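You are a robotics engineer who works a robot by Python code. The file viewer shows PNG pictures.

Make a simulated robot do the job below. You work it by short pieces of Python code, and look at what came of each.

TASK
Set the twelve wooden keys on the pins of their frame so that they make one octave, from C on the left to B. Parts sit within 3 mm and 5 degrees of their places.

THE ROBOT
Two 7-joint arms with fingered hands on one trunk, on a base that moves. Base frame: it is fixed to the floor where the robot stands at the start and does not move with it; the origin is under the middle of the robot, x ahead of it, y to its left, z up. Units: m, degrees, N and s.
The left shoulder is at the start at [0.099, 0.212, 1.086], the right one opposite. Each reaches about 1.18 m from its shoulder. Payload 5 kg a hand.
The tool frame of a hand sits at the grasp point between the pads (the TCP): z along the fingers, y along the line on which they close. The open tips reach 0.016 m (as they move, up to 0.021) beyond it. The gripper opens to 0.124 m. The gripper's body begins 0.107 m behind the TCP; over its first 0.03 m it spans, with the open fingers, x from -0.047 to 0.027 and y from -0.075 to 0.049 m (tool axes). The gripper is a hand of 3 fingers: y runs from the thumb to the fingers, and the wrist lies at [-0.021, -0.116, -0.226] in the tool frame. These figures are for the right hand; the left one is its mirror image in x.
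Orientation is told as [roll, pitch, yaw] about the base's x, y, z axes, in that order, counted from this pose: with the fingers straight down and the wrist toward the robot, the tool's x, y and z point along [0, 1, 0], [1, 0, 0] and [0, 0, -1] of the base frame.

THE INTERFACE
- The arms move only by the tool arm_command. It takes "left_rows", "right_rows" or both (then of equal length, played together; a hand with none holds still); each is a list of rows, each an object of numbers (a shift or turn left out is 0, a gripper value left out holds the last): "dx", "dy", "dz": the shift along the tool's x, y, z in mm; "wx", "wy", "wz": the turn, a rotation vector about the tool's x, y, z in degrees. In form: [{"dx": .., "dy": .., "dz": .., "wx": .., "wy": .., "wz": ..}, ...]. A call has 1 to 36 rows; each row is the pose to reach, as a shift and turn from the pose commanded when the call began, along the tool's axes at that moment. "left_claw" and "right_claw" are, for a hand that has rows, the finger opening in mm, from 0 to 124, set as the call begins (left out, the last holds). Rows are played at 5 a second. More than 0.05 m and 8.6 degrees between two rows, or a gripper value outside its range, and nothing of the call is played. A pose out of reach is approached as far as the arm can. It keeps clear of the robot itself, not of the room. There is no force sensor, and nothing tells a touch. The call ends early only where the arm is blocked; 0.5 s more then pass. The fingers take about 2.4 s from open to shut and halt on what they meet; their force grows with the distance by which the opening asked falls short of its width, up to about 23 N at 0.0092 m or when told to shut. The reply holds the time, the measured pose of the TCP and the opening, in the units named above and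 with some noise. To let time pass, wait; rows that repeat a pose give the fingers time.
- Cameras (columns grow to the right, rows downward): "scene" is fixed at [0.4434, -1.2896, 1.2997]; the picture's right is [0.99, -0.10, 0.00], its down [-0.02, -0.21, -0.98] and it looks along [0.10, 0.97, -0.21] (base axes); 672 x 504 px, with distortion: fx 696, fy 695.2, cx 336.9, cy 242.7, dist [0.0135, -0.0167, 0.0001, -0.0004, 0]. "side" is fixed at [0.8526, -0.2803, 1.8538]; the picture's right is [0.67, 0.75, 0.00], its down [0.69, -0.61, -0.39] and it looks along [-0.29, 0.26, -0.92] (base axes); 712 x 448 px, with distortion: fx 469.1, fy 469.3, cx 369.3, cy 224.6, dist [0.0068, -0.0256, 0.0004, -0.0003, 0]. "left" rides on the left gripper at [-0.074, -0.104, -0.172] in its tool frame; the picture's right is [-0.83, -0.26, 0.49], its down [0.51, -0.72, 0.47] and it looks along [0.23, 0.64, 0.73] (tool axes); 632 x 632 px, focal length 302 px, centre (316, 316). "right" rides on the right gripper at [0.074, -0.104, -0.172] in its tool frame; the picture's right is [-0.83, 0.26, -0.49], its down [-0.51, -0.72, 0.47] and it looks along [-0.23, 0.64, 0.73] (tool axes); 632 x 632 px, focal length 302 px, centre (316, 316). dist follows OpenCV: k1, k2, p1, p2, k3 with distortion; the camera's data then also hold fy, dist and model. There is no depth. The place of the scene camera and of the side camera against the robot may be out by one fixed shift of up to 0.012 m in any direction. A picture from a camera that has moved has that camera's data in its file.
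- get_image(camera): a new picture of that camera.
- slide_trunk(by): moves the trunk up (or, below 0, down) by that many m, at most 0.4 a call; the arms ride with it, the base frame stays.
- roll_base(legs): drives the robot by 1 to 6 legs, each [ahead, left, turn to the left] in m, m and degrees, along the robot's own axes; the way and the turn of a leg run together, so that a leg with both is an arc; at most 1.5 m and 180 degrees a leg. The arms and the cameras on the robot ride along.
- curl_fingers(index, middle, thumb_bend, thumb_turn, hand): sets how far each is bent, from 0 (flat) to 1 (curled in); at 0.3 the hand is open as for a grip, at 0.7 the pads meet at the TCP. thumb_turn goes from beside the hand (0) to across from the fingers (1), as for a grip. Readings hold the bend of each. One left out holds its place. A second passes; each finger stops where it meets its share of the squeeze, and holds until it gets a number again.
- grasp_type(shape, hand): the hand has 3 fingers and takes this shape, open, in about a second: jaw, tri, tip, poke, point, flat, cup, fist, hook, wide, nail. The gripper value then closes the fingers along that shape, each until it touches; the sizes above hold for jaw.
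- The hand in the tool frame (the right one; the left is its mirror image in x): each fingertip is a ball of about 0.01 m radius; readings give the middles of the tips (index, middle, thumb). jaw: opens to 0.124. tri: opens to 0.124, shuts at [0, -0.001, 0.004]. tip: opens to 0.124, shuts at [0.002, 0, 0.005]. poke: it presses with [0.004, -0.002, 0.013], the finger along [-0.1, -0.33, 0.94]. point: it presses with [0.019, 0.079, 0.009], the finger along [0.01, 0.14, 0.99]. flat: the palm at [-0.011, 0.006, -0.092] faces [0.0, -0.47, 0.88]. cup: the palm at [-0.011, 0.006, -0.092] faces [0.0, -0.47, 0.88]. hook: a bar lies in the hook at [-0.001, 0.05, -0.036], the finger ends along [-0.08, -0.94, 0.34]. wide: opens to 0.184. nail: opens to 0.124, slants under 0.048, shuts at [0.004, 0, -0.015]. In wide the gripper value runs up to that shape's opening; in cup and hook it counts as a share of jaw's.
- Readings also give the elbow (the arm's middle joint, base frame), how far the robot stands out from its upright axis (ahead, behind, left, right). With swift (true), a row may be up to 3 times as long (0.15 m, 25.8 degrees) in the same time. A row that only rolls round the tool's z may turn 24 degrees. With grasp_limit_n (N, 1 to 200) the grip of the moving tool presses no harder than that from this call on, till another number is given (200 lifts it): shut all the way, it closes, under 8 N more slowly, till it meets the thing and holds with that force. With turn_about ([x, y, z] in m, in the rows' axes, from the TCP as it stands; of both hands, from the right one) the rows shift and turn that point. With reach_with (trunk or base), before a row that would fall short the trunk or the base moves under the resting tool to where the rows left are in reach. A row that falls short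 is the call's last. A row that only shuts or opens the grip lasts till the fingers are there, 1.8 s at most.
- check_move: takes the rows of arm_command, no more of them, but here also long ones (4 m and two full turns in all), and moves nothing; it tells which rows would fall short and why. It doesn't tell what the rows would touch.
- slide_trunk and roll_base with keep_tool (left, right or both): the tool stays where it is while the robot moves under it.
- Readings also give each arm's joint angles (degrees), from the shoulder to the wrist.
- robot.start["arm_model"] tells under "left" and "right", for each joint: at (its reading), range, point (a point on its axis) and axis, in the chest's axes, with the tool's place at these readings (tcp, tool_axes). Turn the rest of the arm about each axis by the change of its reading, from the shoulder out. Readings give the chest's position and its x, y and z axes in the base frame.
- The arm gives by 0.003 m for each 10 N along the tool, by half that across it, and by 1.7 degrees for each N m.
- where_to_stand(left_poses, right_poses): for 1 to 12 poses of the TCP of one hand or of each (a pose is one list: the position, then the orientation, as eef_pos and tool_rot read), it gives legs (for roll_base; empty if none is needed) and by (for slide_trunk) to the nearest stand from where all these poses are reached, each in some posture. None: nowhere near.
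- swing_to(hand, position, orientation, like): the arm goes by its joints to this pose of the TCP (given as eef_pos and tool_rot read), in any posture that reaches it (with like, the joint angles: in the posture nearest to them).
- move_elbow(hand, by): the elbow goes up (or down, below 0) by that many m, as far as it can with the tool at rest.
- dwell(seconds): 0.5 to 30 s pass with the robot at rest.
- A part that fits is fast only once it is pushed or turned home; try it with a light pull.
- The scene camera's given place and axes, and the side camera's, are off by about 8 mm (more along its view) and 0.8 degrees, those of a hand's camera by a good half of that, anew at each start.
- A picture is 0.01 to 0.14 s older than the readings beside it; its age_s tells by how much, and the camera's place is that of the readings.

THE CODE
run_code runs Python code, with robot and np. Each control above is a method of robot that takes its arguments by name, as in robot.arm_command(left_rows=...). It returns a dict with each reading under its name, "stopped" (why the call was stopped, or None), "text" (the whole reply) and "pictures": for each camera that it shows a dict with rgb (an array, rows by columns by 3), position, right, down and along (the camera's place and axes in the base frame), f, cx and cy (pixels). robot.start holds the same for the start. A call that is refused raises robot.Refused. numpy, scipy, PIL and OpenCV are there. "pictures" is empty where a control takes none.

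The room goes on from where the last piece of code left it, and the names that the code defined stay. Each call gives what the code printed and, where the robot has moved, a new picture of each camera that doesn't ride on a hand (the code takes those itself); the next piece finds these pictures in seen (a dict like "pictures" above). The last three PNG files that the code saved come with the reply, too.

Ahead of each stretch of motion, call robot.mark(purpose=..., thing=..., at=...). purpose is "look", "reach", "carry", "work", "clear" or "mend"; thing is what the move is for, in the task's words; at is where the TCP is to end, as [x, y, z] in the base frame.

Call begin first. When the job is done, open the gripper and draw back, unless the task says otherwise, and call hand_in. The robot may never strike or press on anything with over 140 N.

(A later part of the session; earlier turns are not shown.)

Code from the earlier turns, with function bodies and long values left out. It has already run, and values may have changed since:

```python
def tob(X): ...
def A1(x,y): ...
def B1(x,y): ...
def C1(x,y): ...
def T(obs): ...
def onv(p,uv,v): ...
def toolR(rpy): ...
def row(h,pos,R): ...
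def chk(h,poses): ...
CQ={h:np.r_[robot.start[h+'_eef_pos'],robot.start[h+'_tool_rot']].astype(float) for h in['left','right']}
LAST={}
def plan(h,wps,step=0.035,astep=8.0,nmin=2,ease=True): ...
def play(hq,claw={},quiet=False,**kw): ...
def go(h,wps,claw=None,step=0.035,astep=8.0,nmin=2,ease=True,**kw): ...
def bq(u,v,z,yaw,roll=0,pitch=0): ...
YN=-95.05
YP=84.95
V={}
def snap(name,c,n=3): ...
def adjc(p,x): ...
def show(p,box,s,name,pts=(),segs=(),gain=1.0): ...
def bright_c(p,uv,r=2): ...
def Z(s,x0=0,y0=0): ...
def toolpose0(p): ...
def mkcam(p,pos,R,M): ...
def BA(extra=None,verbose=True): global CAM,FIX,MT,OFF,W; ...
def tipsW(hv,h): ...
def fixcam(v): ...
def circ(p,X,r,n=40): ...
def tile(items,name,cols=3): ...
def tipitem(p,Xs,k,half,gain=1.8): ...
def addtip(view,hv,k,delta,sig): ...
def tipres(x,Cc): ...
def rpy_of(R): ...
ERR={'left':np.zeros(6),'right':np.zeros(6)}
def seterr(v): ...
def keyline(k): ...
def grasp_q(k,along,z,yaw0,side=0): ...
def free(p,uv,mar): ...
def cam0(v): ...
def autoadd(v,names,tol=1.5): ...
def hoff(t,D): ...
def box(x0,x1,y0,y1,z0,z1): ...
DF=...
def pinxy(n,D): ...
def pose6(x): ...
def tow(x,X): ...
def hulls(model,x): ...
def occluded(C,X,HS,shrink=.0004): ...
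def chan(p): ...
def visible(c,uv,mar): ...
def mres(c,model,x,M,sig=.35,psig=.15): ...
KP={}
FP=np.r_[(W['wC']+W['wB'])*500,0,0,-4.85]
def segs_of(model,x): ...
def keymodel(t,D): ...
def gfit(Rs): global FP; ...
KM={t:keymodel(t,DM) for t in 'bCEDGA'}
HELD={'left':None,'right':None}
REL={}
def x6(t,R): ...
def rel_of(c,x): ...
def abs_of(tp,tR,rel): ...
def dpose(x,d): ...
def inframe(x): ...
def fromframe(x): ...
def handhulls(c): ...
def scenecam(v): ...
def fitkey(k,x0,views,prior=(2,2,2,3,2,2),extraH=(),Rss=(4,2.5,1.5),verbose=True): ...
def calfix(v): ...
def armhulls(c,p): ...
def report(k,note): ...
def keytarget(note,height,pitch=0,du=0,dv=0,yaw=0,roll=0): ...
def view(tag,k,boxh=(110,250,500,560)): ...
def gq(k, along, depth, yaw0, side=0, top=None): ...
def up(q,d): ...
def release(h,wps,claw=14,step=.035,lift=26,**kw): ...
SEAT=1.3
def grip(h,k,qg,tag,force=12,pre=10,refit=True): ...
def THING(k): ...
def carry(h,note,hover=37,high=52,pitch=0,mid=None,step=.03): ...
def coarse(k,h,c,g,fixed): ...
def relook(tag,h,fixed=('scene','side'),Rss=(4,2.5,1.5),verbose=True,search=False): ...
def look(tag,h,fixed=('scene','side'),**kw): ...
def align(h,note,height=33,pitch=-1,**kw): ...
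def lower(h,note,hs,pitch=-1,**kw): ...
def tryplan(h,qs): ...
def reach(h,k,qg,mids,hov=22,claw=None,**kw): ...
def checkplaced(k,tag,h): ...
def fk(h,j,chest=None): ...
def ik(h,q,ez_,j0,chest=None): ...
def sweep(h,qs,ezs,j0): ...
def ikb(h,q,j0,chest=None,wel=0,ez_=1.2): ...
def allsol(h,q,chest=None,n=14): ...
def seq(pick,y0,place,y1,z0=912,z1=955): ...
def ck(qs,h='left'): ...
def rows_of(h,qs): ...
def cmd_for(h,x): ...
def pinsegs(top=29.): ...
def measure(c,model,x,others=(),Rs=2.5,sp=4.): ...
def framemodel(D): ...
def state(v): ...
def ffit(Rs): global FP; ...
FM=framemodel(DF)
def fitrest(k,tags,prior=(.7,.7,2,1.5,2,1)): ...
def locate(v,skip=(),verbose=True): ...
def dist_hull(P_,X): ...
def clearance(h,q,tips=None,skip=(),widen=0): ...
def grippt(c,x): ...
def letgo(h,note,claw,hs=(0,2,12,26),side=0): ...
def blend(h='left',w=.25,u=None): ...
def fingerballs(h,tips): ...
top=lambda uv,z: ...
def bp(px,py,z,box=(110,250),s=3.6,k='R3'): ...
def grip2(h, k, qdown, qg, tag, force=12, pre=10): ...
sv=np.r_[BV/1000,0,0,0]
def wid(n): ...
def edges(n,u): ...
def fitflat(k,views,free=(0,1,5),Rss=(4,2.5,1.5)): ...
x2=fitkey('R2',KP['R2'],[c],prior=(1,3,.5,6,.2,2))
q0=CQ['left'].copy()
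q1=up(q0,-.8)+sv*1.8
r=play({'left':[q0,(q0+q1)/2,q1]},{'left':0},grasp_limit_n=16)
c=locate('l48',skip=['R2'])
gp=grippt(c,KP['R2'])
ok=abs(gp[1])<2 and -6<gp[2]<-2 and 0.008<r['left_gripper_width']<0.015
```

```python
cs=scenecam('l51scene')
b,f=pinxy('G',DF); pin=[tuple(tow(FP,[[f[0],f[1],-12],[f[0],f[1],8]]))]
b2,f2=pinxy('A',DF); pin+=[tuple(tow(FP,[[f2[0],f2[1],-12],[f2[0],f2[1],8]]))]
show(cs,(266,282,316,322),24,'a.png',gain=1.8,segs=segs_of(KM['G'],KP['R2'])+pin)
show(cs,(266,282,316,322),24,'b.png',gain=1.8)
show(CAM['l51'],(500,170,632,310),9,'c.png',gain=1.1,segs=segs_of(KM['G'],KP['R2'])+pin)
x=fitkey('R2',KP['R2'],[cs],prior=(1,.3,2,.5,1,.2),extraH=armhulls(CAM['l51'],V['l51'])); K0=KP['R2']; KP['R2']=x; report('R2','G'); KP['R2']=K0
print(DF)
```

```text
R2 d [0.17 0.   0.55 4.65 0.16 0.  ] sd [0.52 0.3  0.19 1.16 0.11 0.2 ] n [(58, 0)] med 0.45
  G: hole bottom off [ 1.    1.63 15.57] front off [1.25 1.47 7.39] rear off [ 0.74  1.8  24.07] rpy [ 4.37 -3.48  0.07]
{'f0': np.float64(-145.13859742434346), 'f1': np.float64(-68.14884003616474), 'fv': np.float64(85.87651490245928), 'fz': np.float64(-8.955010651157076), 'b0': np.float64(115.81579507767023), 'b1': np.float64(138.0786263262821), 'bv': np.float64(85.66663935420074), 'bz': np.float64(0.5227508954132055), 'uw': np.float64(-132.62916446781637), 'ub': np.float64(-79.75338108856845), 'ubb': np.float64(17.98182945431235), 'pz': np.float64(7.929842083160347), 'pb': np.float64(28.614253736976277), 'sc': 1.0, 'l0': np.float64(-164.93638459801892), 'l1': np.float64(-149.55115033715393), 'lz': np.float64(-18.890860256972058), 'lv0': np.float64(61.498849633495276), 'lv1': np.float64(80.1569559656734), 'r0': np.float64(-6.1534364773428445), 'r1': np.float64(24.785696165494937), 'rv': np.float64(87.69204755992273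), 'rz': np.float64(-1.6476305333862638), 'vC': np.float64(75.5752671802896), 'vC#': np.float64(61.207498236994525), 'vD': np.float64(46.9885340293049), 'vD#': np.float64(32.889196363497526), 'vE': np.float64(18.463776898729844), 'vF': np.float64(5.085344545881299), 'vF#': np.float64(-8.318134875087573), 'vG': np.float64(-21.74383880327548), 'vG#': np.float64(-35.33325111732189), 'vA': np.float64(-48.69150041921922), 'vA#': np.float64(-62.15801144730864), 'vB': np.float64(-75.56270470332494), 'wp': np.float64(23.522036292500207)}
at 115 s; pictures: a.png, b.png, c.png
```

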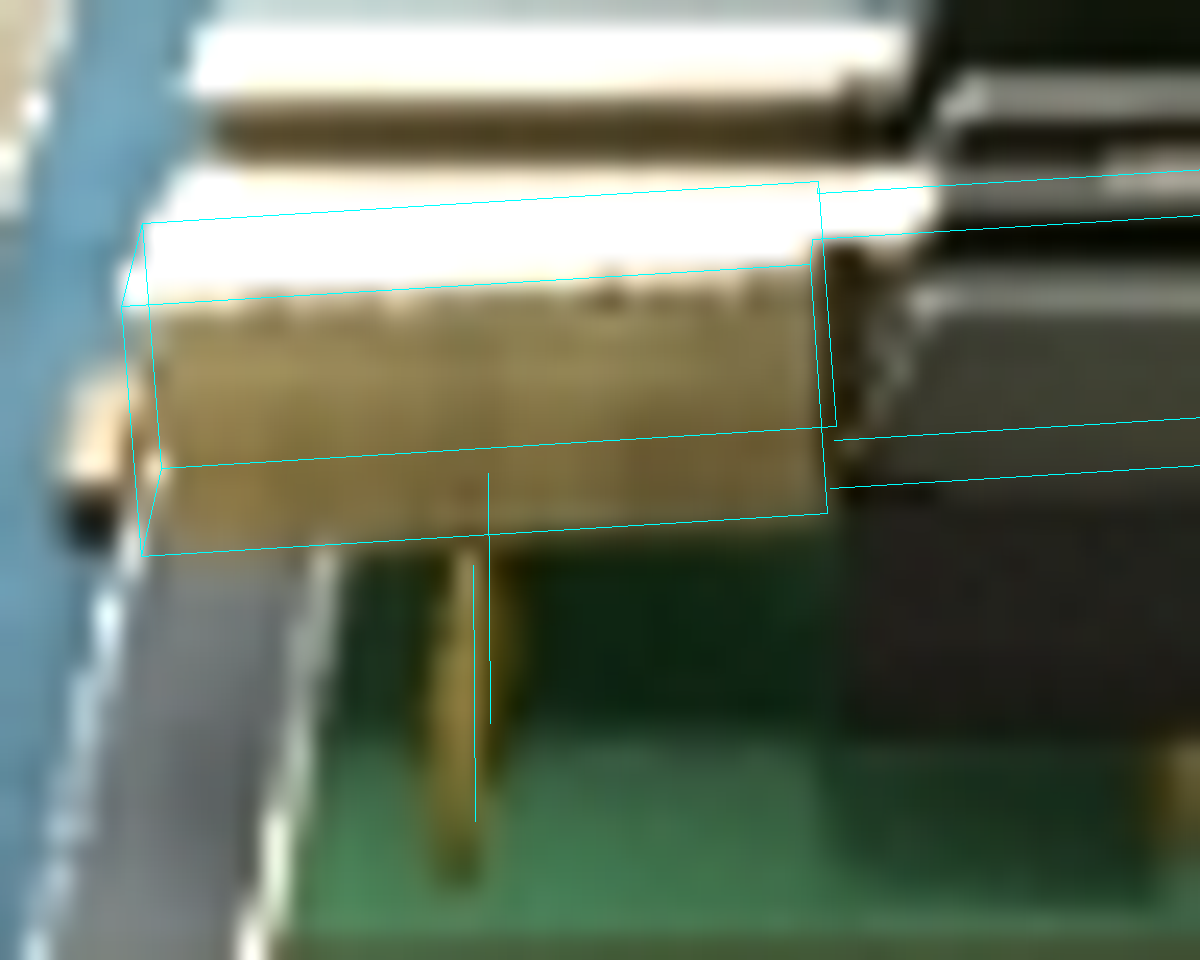

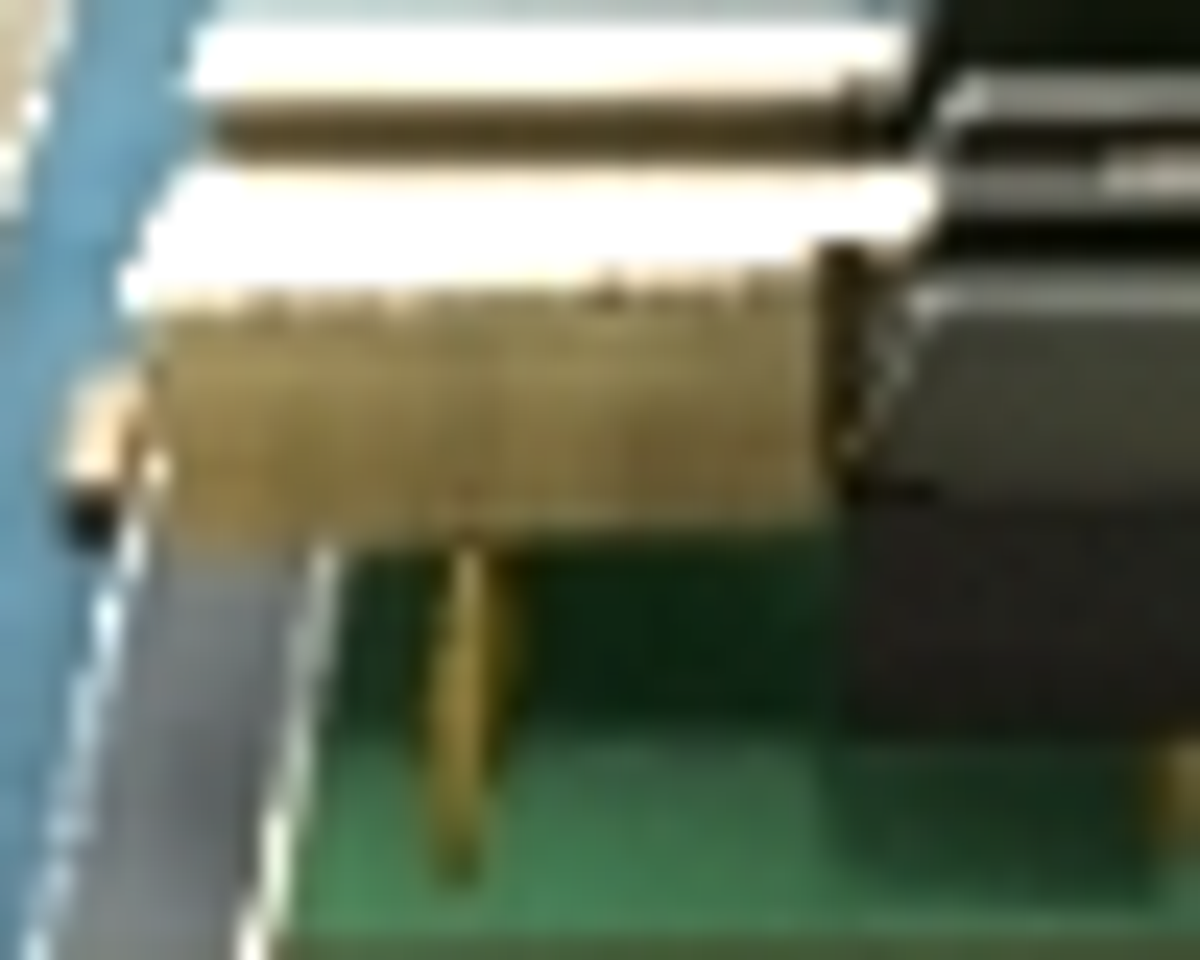

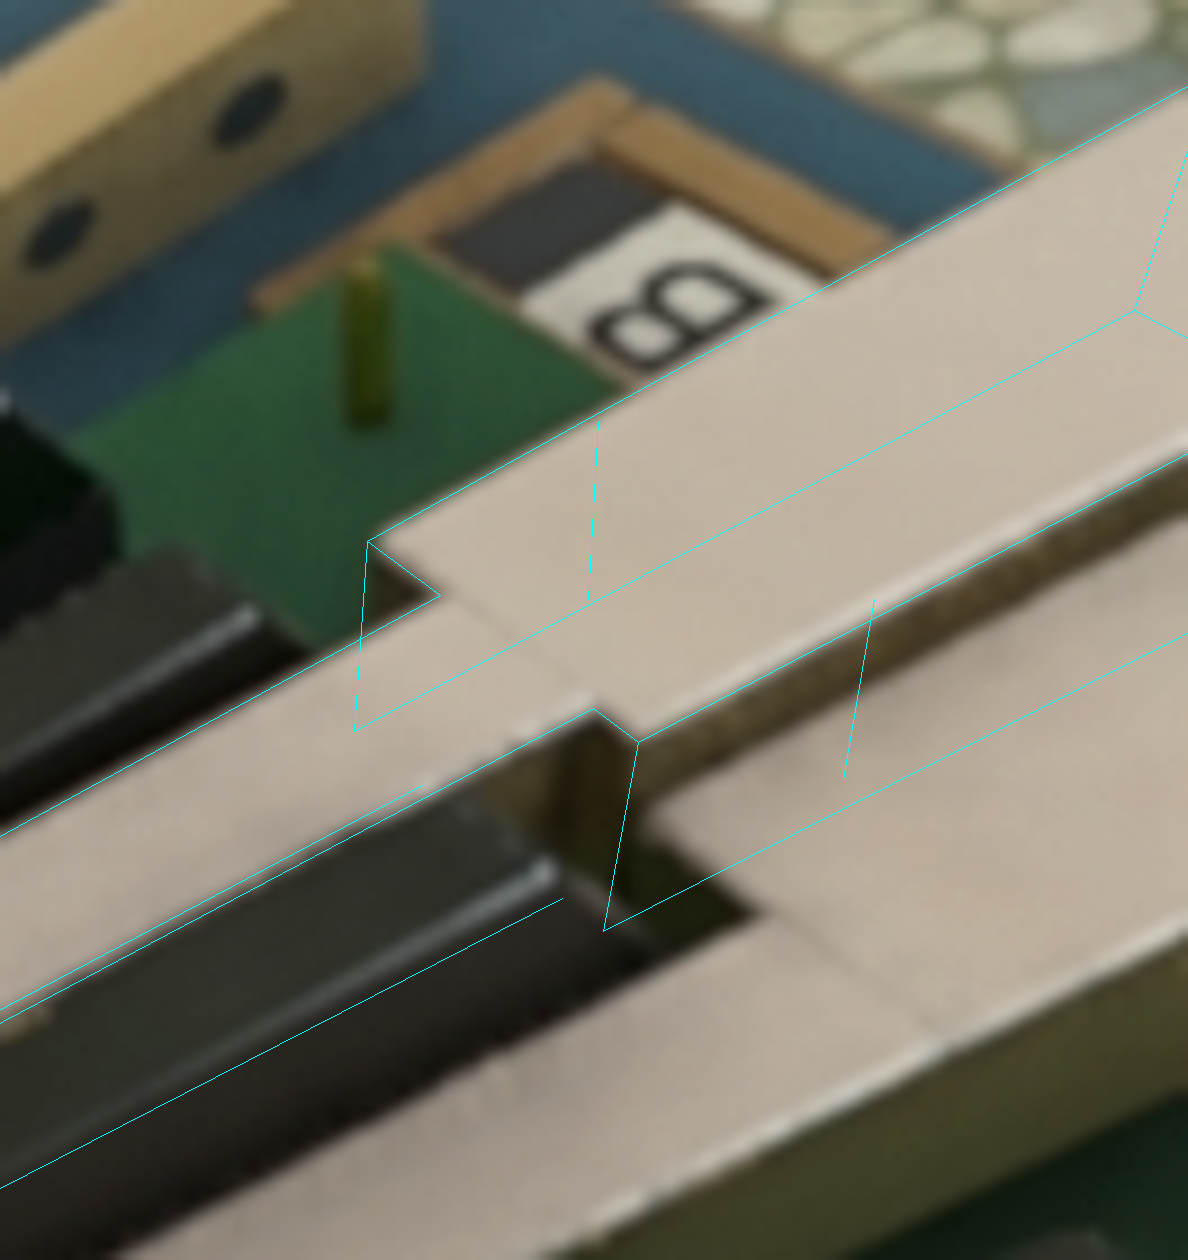

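```python
def seqck(name,qs):
    print(name,ck(qs))
A_pick=bq(-92,-121,915,YN); A_hi=bq(-92,-121,990,YN); A_pl=bq(64,-49,955,YP)
base=[up(CQ['left'],25),A_hi,A_pick,A_hi,bq(-14,-85,1000,-5),bq(64,-49,1000,YP),A_pl,bq(64,-49,990,YP)]
seqck('A',base)
c5=[bq(0,-150,985,YP),bq(-60,-249,950,YP),bq(-60,-249,912,YP),bq(-60,-235,912,YP),bq(-60,-235,1000,YP),bq(0,-80,1005,-5),bq(64,75,1000,YN),bq(64,75,950,YN)]
seqck('A,C(+85)',base+c5)
c5b=[bq(0,-150,985,YP),bq(-90,-249,950,YP),bq(-90,-249,912,YP)]
seqck('A,C(+85) far',base+c5b)
print(LAST['left_joint angles'],LAST['left_elbow'])
print(robot.check_move(left_rows=rows_of('left',base+c5))['text'])
```

```text
A every row is in reach
A,C(+85) every row is in reach
A,C(+85) far left hand would fall short: row 11 (row 11: joint 2, 7 at its end (1 is at the shoulder); short by 0.029 m and 0.0 degrees; another posture of the arm reaches the last pose)
[127.9, 32.2, -84.6, 102.0, 107.6, -60.4, -28.1] [0.5192, 0.4329, 1.1322]
every row is in reach
left fingertips at the last pose, as now bent (base frame): [[0.687, 0.005, 0.946], [0.71, 0.002, 0.946], [0.697, 0.031, 0.948]]
at 115 s; pictures: scene, side
```

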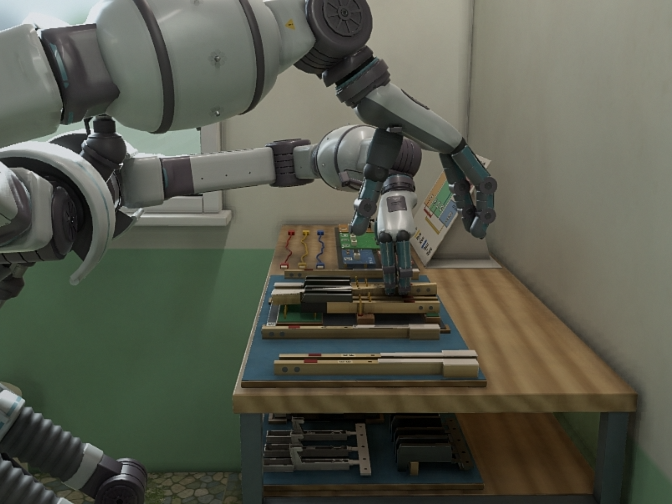

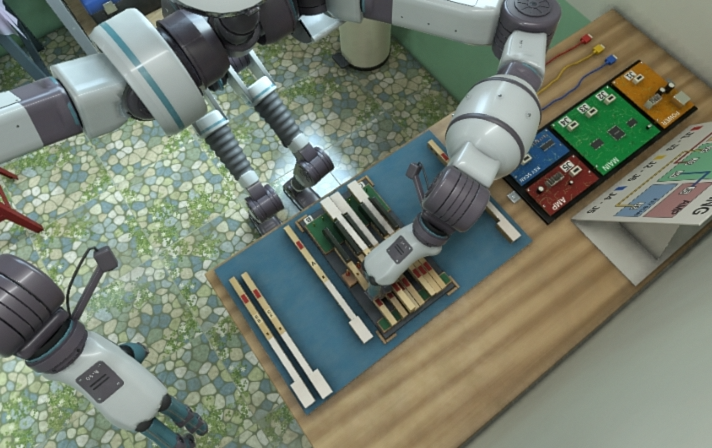

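```python
print(np.round(FP,2), tob(FP[:3]/1000))
for p_ in FM['parts']: print(p_.min(0).round(1),p_.max(0).round(1))
print(inframe(KP['R1']).round(2))
c=CAM['l45']
def fseg(a,b): return tuple(tow(FP,[a,b]))
sg=[fseg([-160,v_,-18.9],[130,v_,-18.9]) for v_ in (-90,-95)]+[fseg([-145,-86,-9],[-68,-86,-9])]
show(c,(330,290,500,420),9,'a.png',segs=sg,gain=1.8)
c=CAM['l46']
show(c,(250,330,632,560),4,'b.png',segs=sg,gain=1.8)
```

```text
[622.53 -54.29 919.55   0.     0.    -4.78] [[ -1.1583  -0.9349 919.546 ]]
[-147.1  -86.   -20. ] [-66.1  86.  -11. ]
[ -6.2 -87.7 -20. ] [24.8 87.7 -1.6]
[113.8 -86.  -20. ] [140.1  86.   -1.5]
[ -26.83 -119.71   -7.98    0.      0.   -179.67]
at 115 s; pictures: a.png, b.png
```

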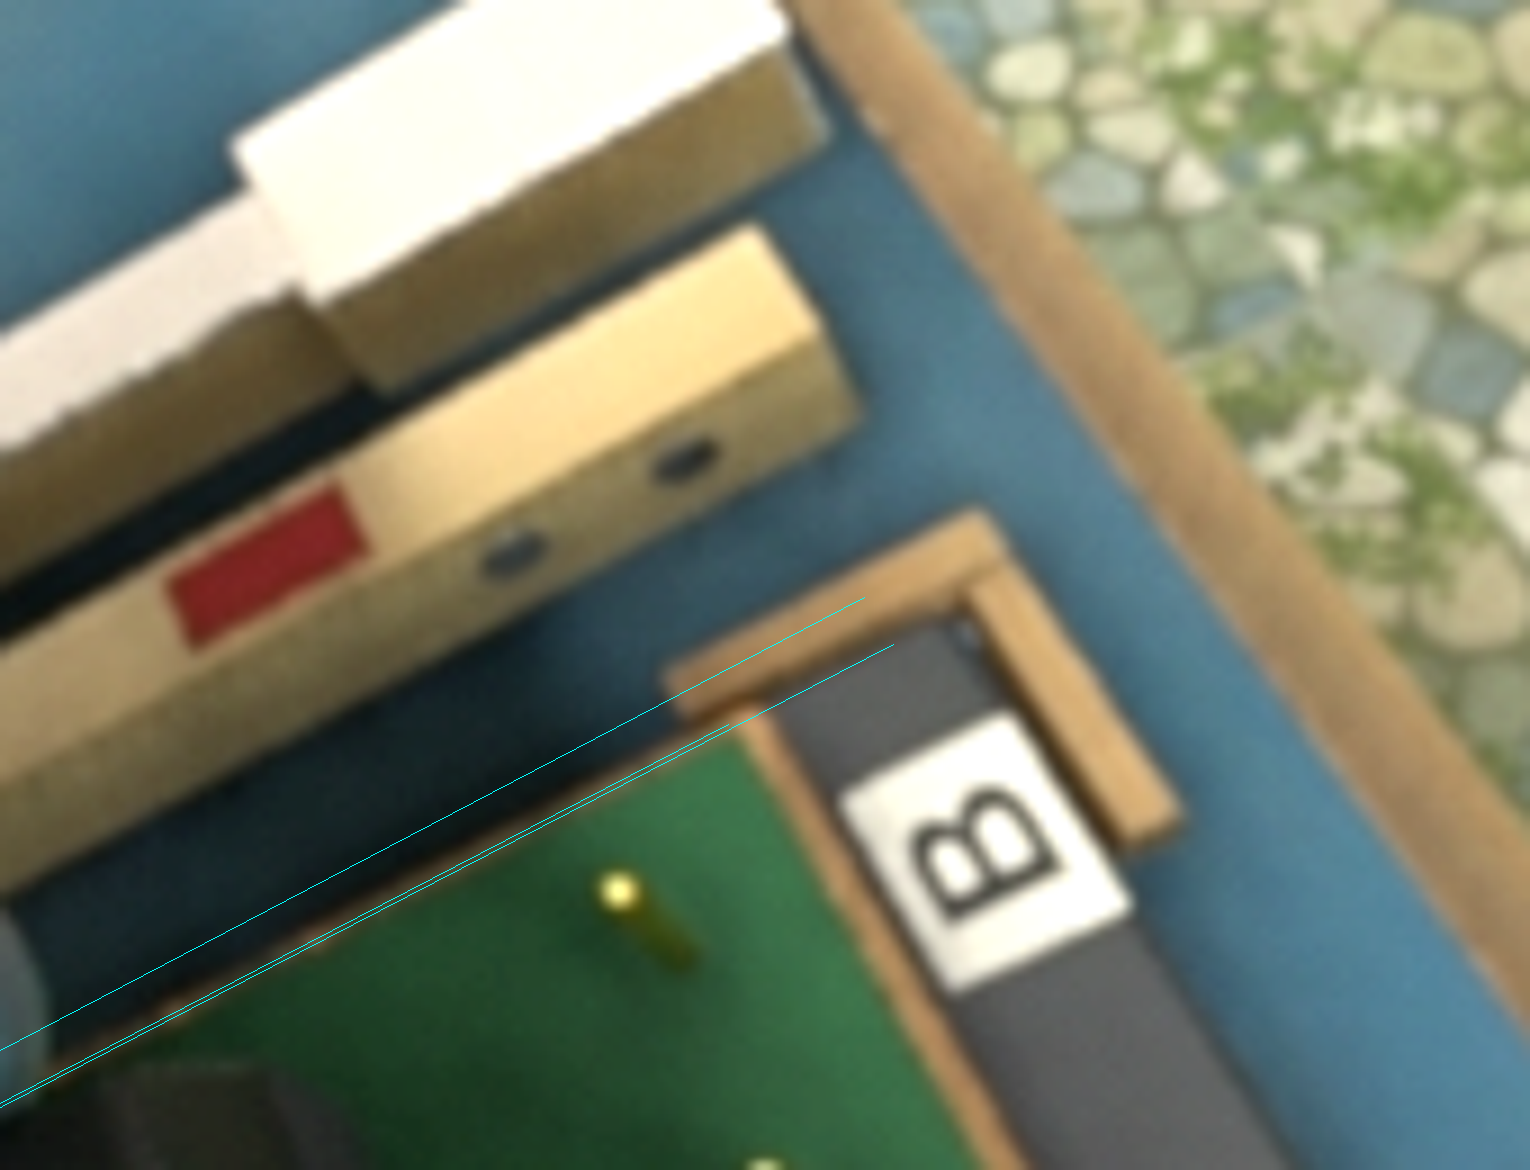

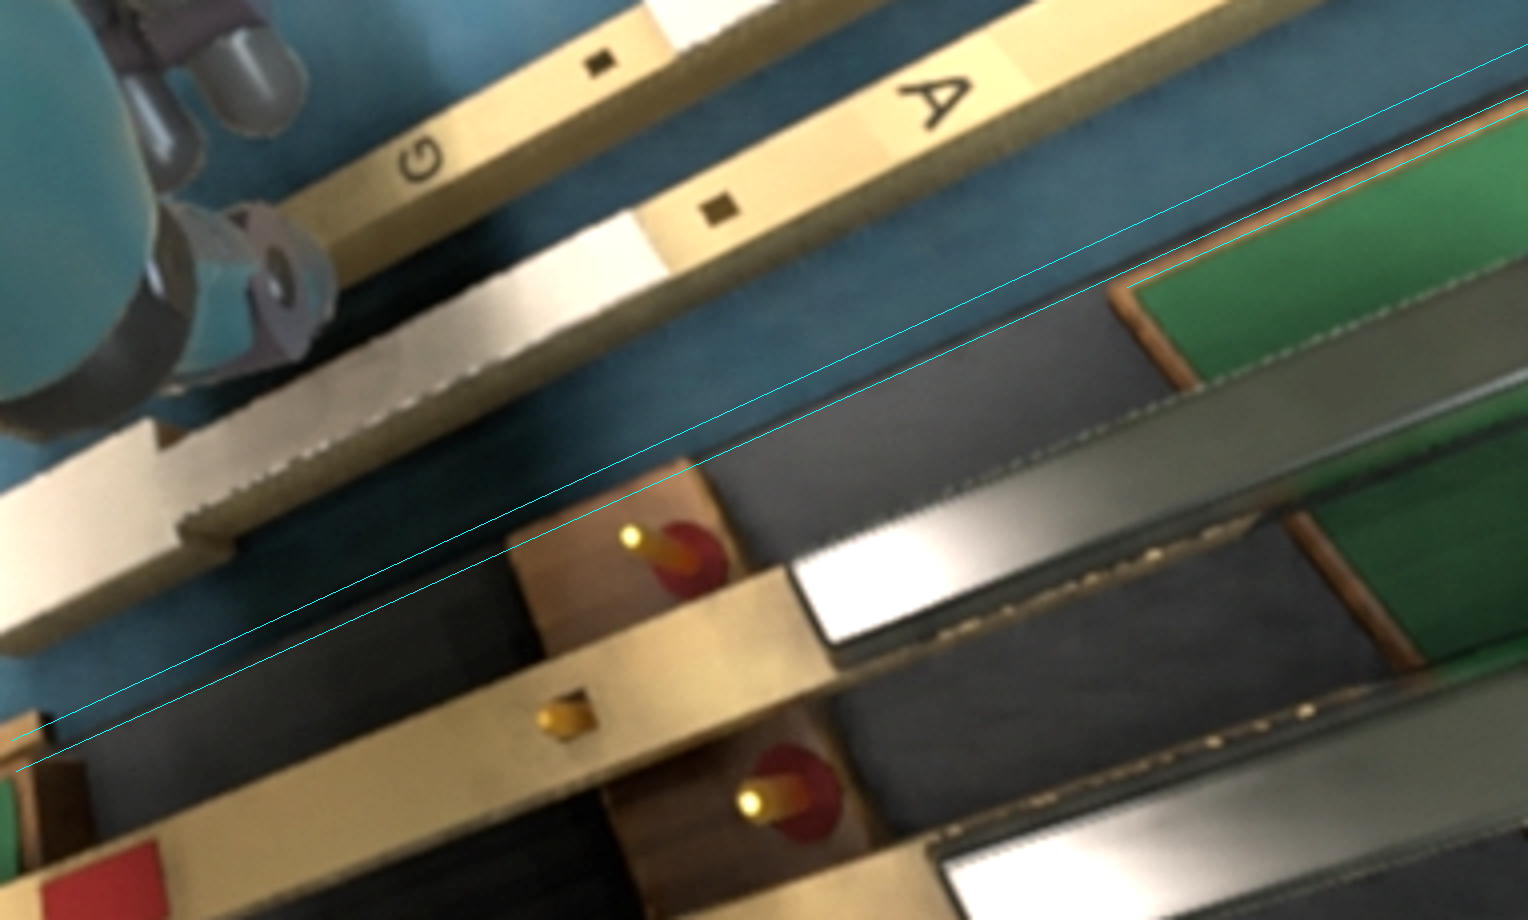

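```python
cs=scenecam('l51scene')
tp=np.array(LAST['right_eef_pos']); Rr0=toolR(LAST['right_tool_rot']); print(tp,LAST['right_tool_rot'],LAST['right_fingertips'])
def P3(y,z,x=0): return tp+Rr0@np.array([x,y,z])/1000
sg=[(P3(y,-130),P3(y,20)) for y in range(-110,-29,10)]+[(P3(-110,z),P3(-30,z)) for z in range(-130,21,10)]
show(cs,(330,90,440,250),7,'a.png',segs=sg,gain=1.6,pts=[P3(-72,2)])
c=CAM['l47']
def T3(y,z,x=0): return c['tp']+c['tR']@np.array([x,y,z])/1000
sg=[(T3(y,-110),T3(y,20)) for y in range(-70,-9,10)]+[(T3(-70,z),T3(-10,z)) for z in range(-110,21,10)]
show(c,(100,220,380,480),4.5,'b.png',segs=sg,gain=1.6,pts=[T3(-19.5,2.9)])
```

```text
[ 0.6356 -0.4714  1.1449] [0.0, -0.1, 0.1] [[0.0094, 0.0715, 0.0036], [-0.0171, 0.0718, 0.0054], [-0.0003, -0.0713, 0.0011]]
at 115 s; pictures: a.png, b.png
```

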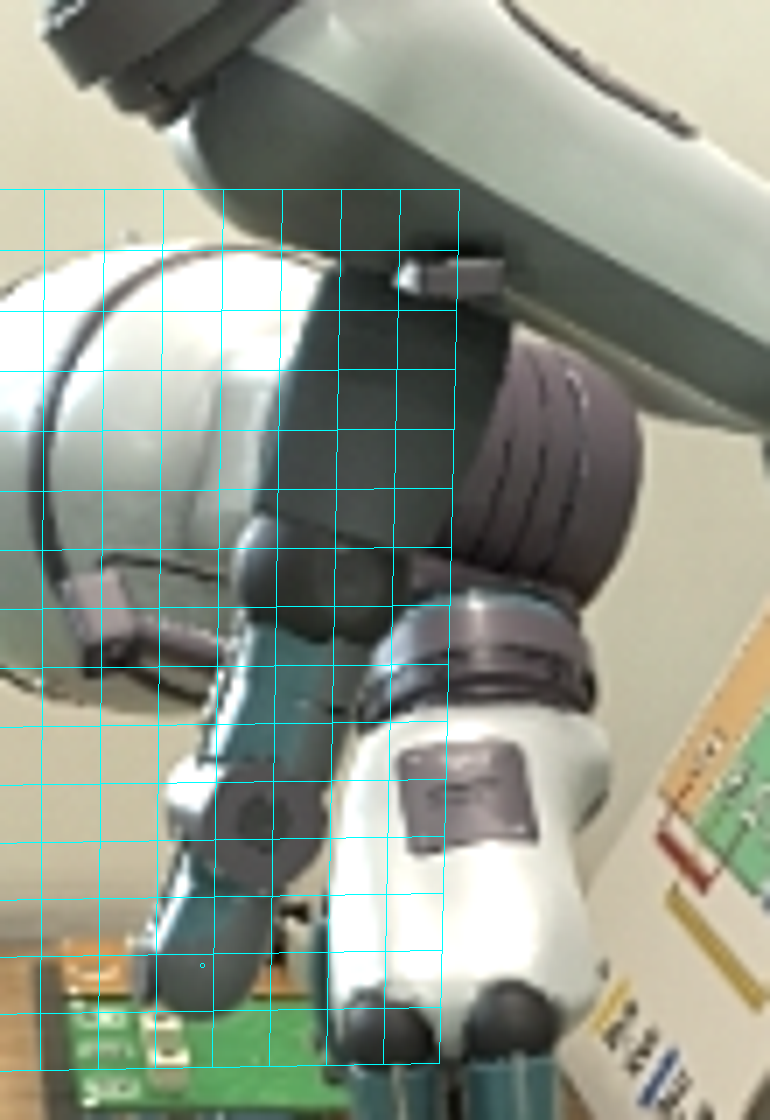

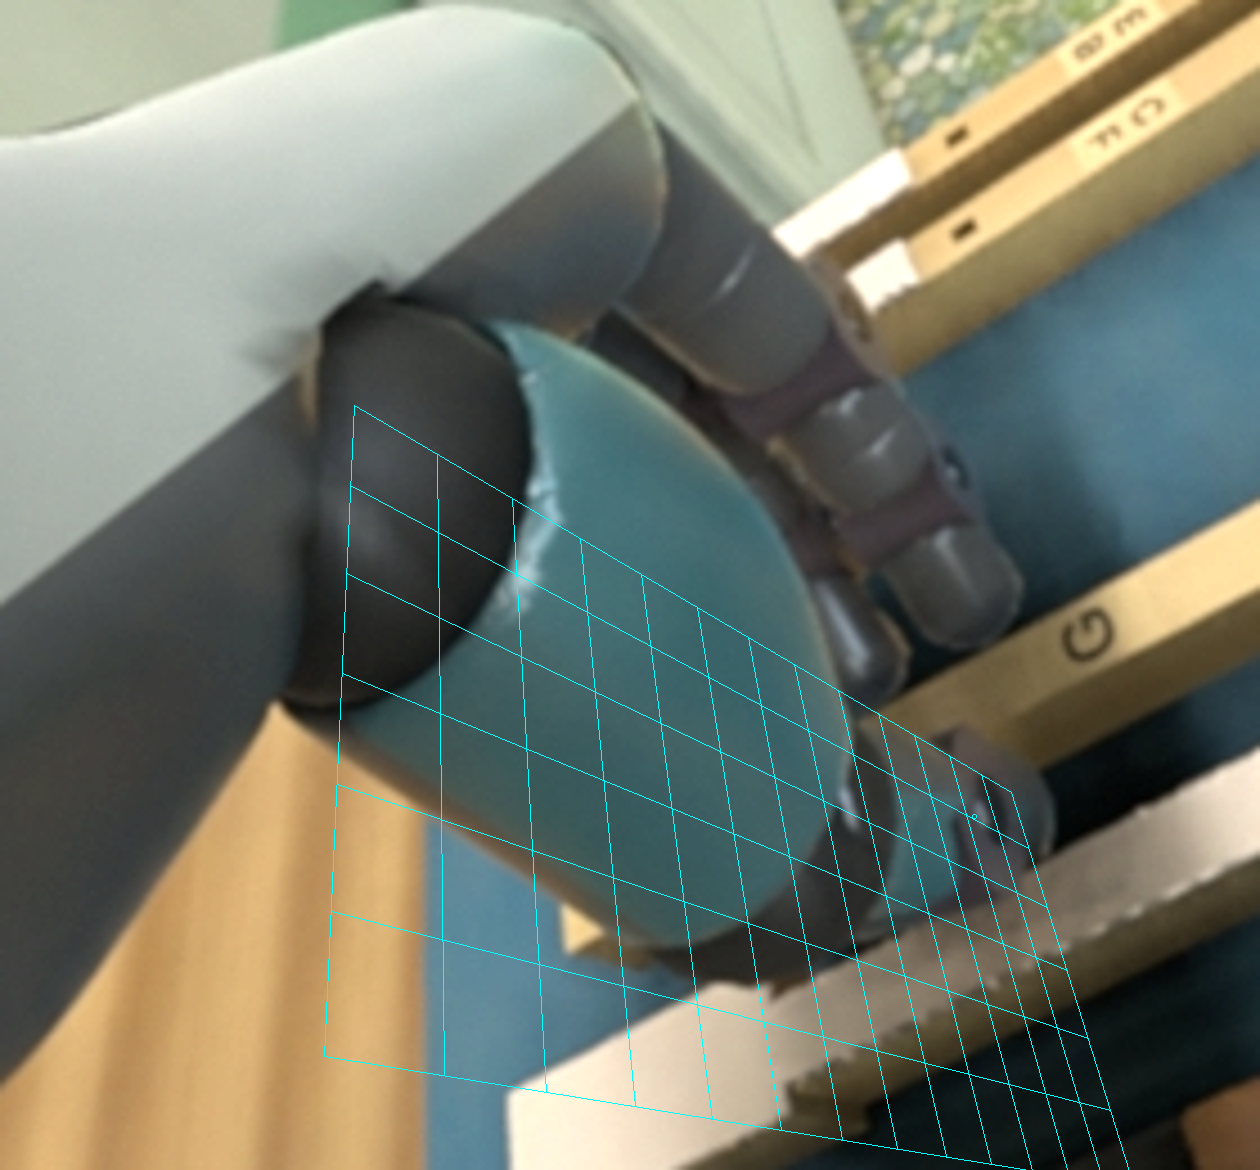

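```python
letgo('left','G',17,hs=(0,.3,2,12,24),side=0)
qg=gq('R1',64,3.8,YN,1.6); print(tob(qg[:3]))
blend(w=0,u=-90)
u0,v0,z0=tob(CQ['left'][:3])[0]; print(u0,v0,z0)
reach('left','R1',qg,[bq(u0-40,v0-30,z0+2,YN),bq(-84,-118,974,YN)],hov=22,step=.035)
look('l52','left')
for x0 in (keytarget('G',5,1.5),keytarget('G',SEAT)):
    KP['R2']=x0; fitrest('R2',['l52'])
KP['R1']=fitflat('R1',[CAM['l52']])
view('l52','R2',(110,250,600,632))
print(clearance('left',gq('R1',64,3.8,YN,1.6)))
```

```text
left t 117.3 rows 5 stopped None err mm [ 0.8 -0.9  2.2] deg [ 0.03 -0.01  0.46] open 0.0161
[[ -91.3936 -123.0386  912.27  ]]
61.2979190147596 -23.79496708471477 980.0416959294375
left t 119.4 rows 8 stopped None err mm [ 2.7 -1.9  1.7] deg [ 0.03  0.   -0.  ] open 0.0161
  tips [[-0.0091, 0.0181, 0.0049], [0.0152, 0.0184, 0.005], [0.0003, -0.0193, 0.0042]] joints [133.0, 25.6, -90.0, 118.6, 98.8, -52.7, -2.1] elbow [0.5367, 0.3898, 1.1602]
l52 shift [-0.15 -0.04 -0.44 -0.09 -0.02  0.17] n 534 nF 92 med 0.23 ERR [ 1.98 -2.53  1.47] [ 0.07 -0.12  0.13]
R2 d [ 1.1   0.66  1.16 -1.48  0.7   0.07] sd [0.11 0.11 0.66 5.06 0.26 0.06] n [(142, 0), (24, 0), (22, 1)] med 0.28
  G: hole bottom off [0.91 0.19 6.14] front off [ 1.01  0.06 11.28] rear off [0.81 0.33 0.77] rpy [-1.48  2.2   0.06]
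R2 d [ 0.62  0.06  0.66 -0.32 -0.06  0.34] sd [0.13 0.05 0.29 1.06 0.16 0.03] n [(78, 0), (12, 0), (11, 1)] med 0.13
  G: hole bottom off [ 0.64 -0.04  1.96] front off [ 0.65 -0.82  1.83] rear off [0.64 0.78 2.11] rpy [-0.32 -0.06  0.34]
R1 flat d [ 0.   -0.09  0.02] n [169] med 0.26
{('index', 'R1'): np.float64(4.3), ('middle', 'R1'): np.float64(4.3), ('thumb', 'R1'): np.float64(0.8)}
at 119 s; pictures: scene, side, a.png, b.png
```

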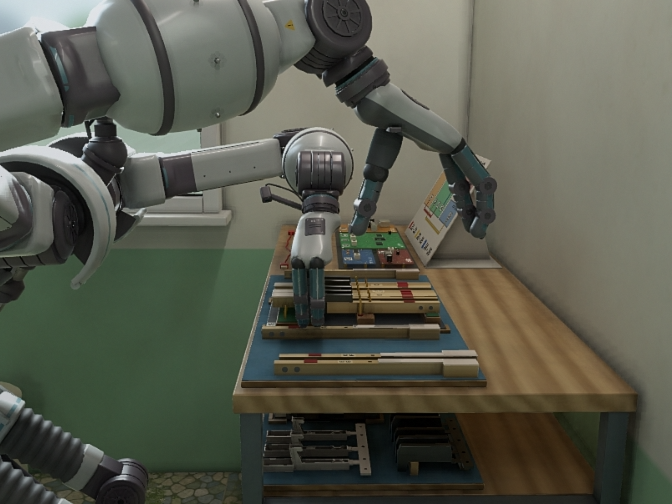

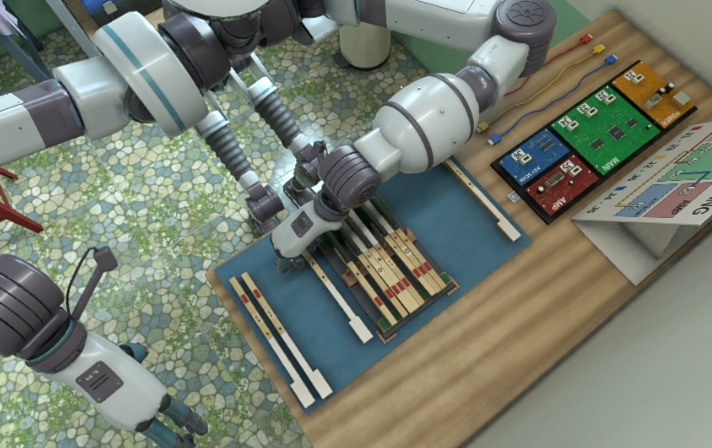

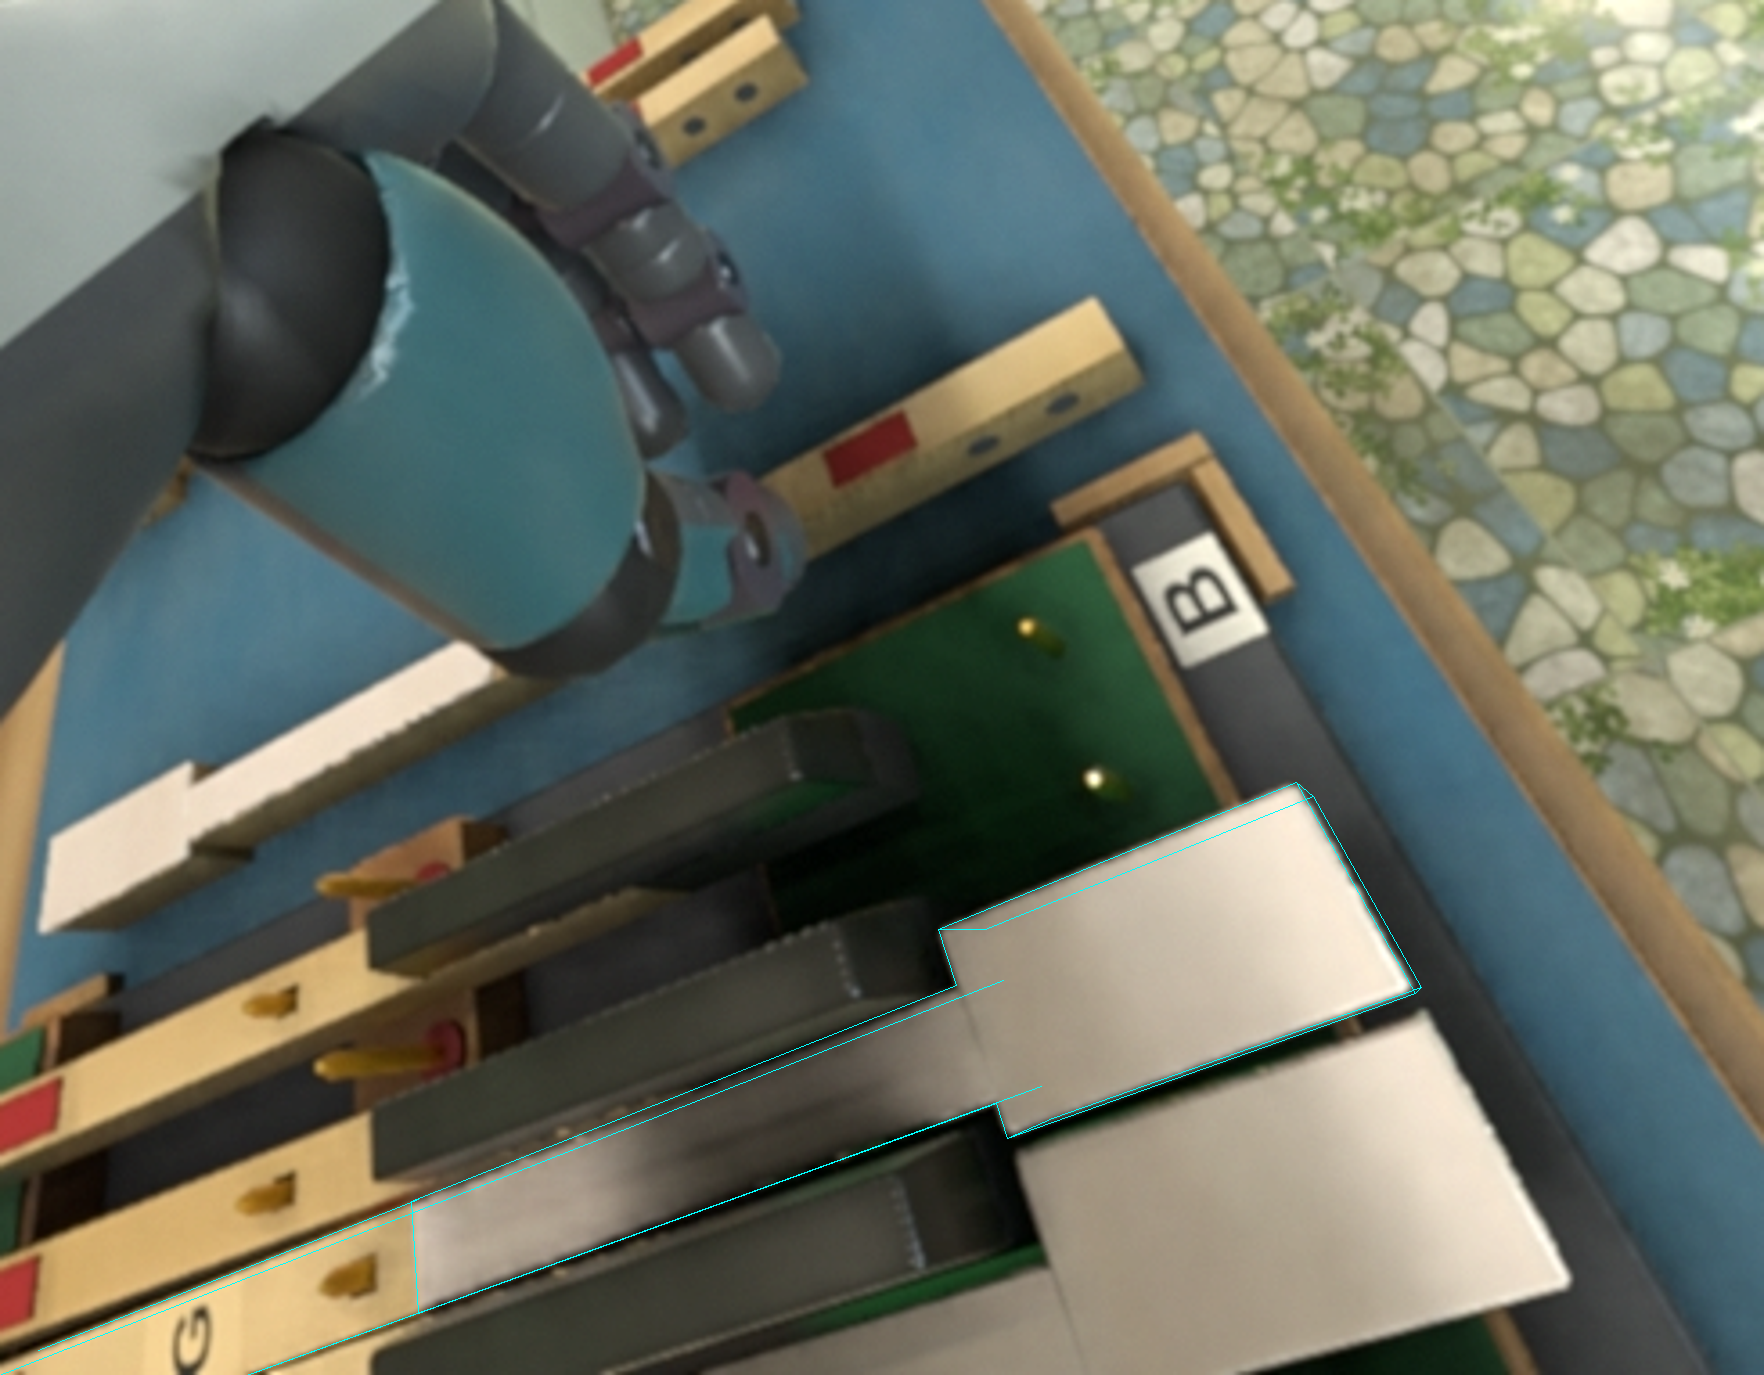

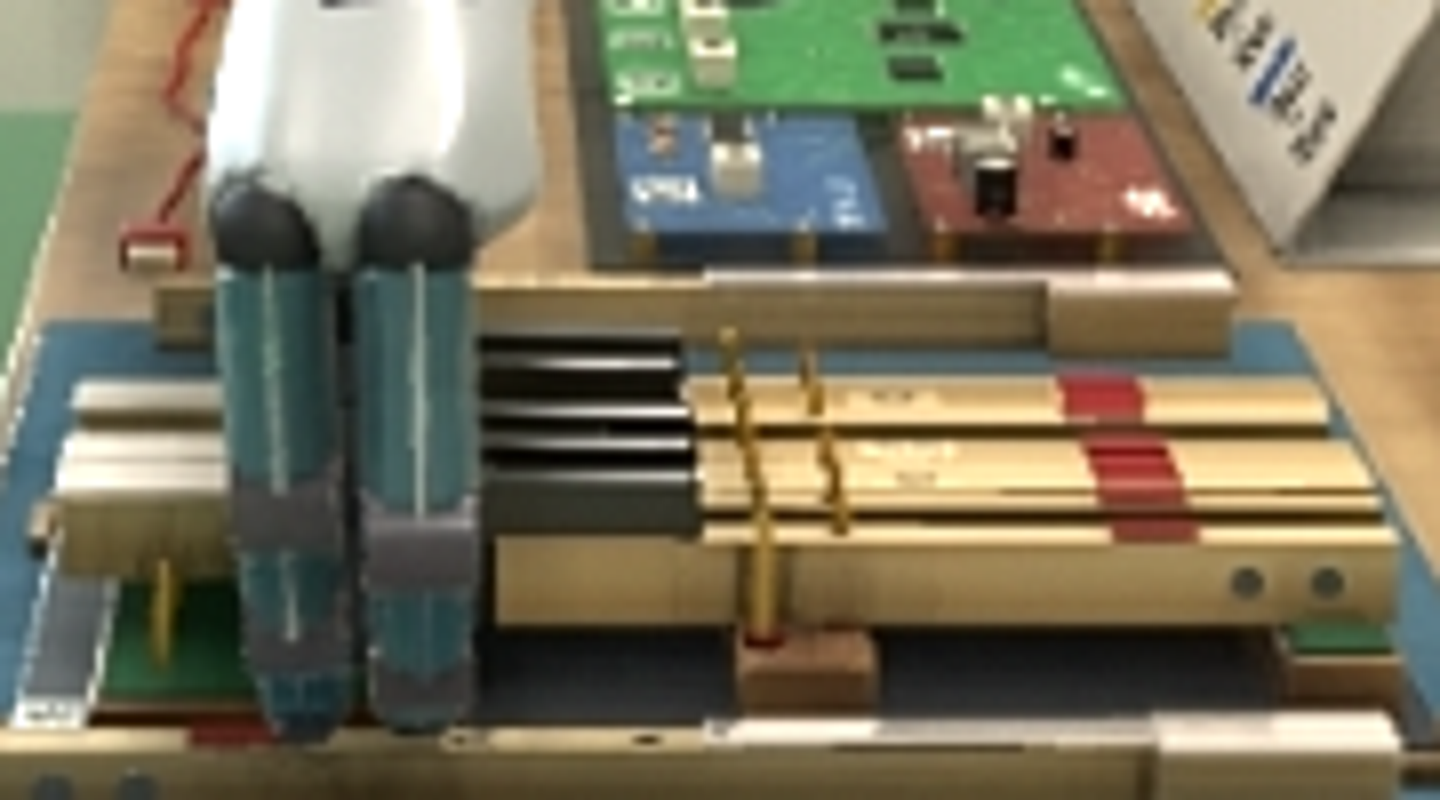

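```python
blend(w=.5,u=-90)
qd=gq('R1',62,3.9,YN,1.0); qg=gq('R1',62,3.9,YN,.6)
c=grip2('left','R1',qd,qg,'l53',force=16,pre=10)
print(grippt(c,KP['R1']).round(2), ERR['left'].round(4))
snap('l53scene','scene',3)['name']='l53scene'
view('l53','R1',(60,250,560,600))
q0=CQ['left'].copy(); blend(w=0,u=62); qe=cmd_for('left',keytarget('A',50,-.5)); print(q0.round(3),qe.round(3))
```

```text
left t 120.2 rows 2 stopped None err mm [ 2.6 -2.3  0.4] deg [-0.05 -0.01 -0.03] open 0.0161
left t 121.5 rows 3 stopped None err mm [ 0.9 -1.3  1.3] deg [ 0.05 -0.01 -0.03] open 0.0062
  tips [[-0.0084, 0.0121, 0.0056], [0.0158, 0.0127, 0.0048], [0.0, -0.0146, 0.0031]] joints [131.2, 26.1, -91.1, 118.9, 96.5, -51.9, -2.2] elbow [0.5383, 0.3892, 1.1448]
l53 shift [ 1.17  0.61 -0.36 -0.15  0.01  0.19] n 433 nF 81 med 0.22 ERR [ 1.9  -1.03  0.9 ] [ 0.12 -0.16  0.15]
R1 d [-0.19  0.4   0.11 -1.28  0.06 -0.28] sd [0.1  0.18 0.28 0.47 0.12 0.08] n [(174, 0)] med 0.27
  rel [62.27  0.34  0.35]
[62.27  0.07 -4.16] [ 0.0019 -0.001   0.0009  0.1161 -0.161   0.1468]
[  0.522  -0.166   0.911  -0.052   0.112 -94.571] [ 0.68  -0.107  0.988 -0.527 -1.231 85.37 ]
at 122 s; pictures: scene, side, a.png, b.png
```

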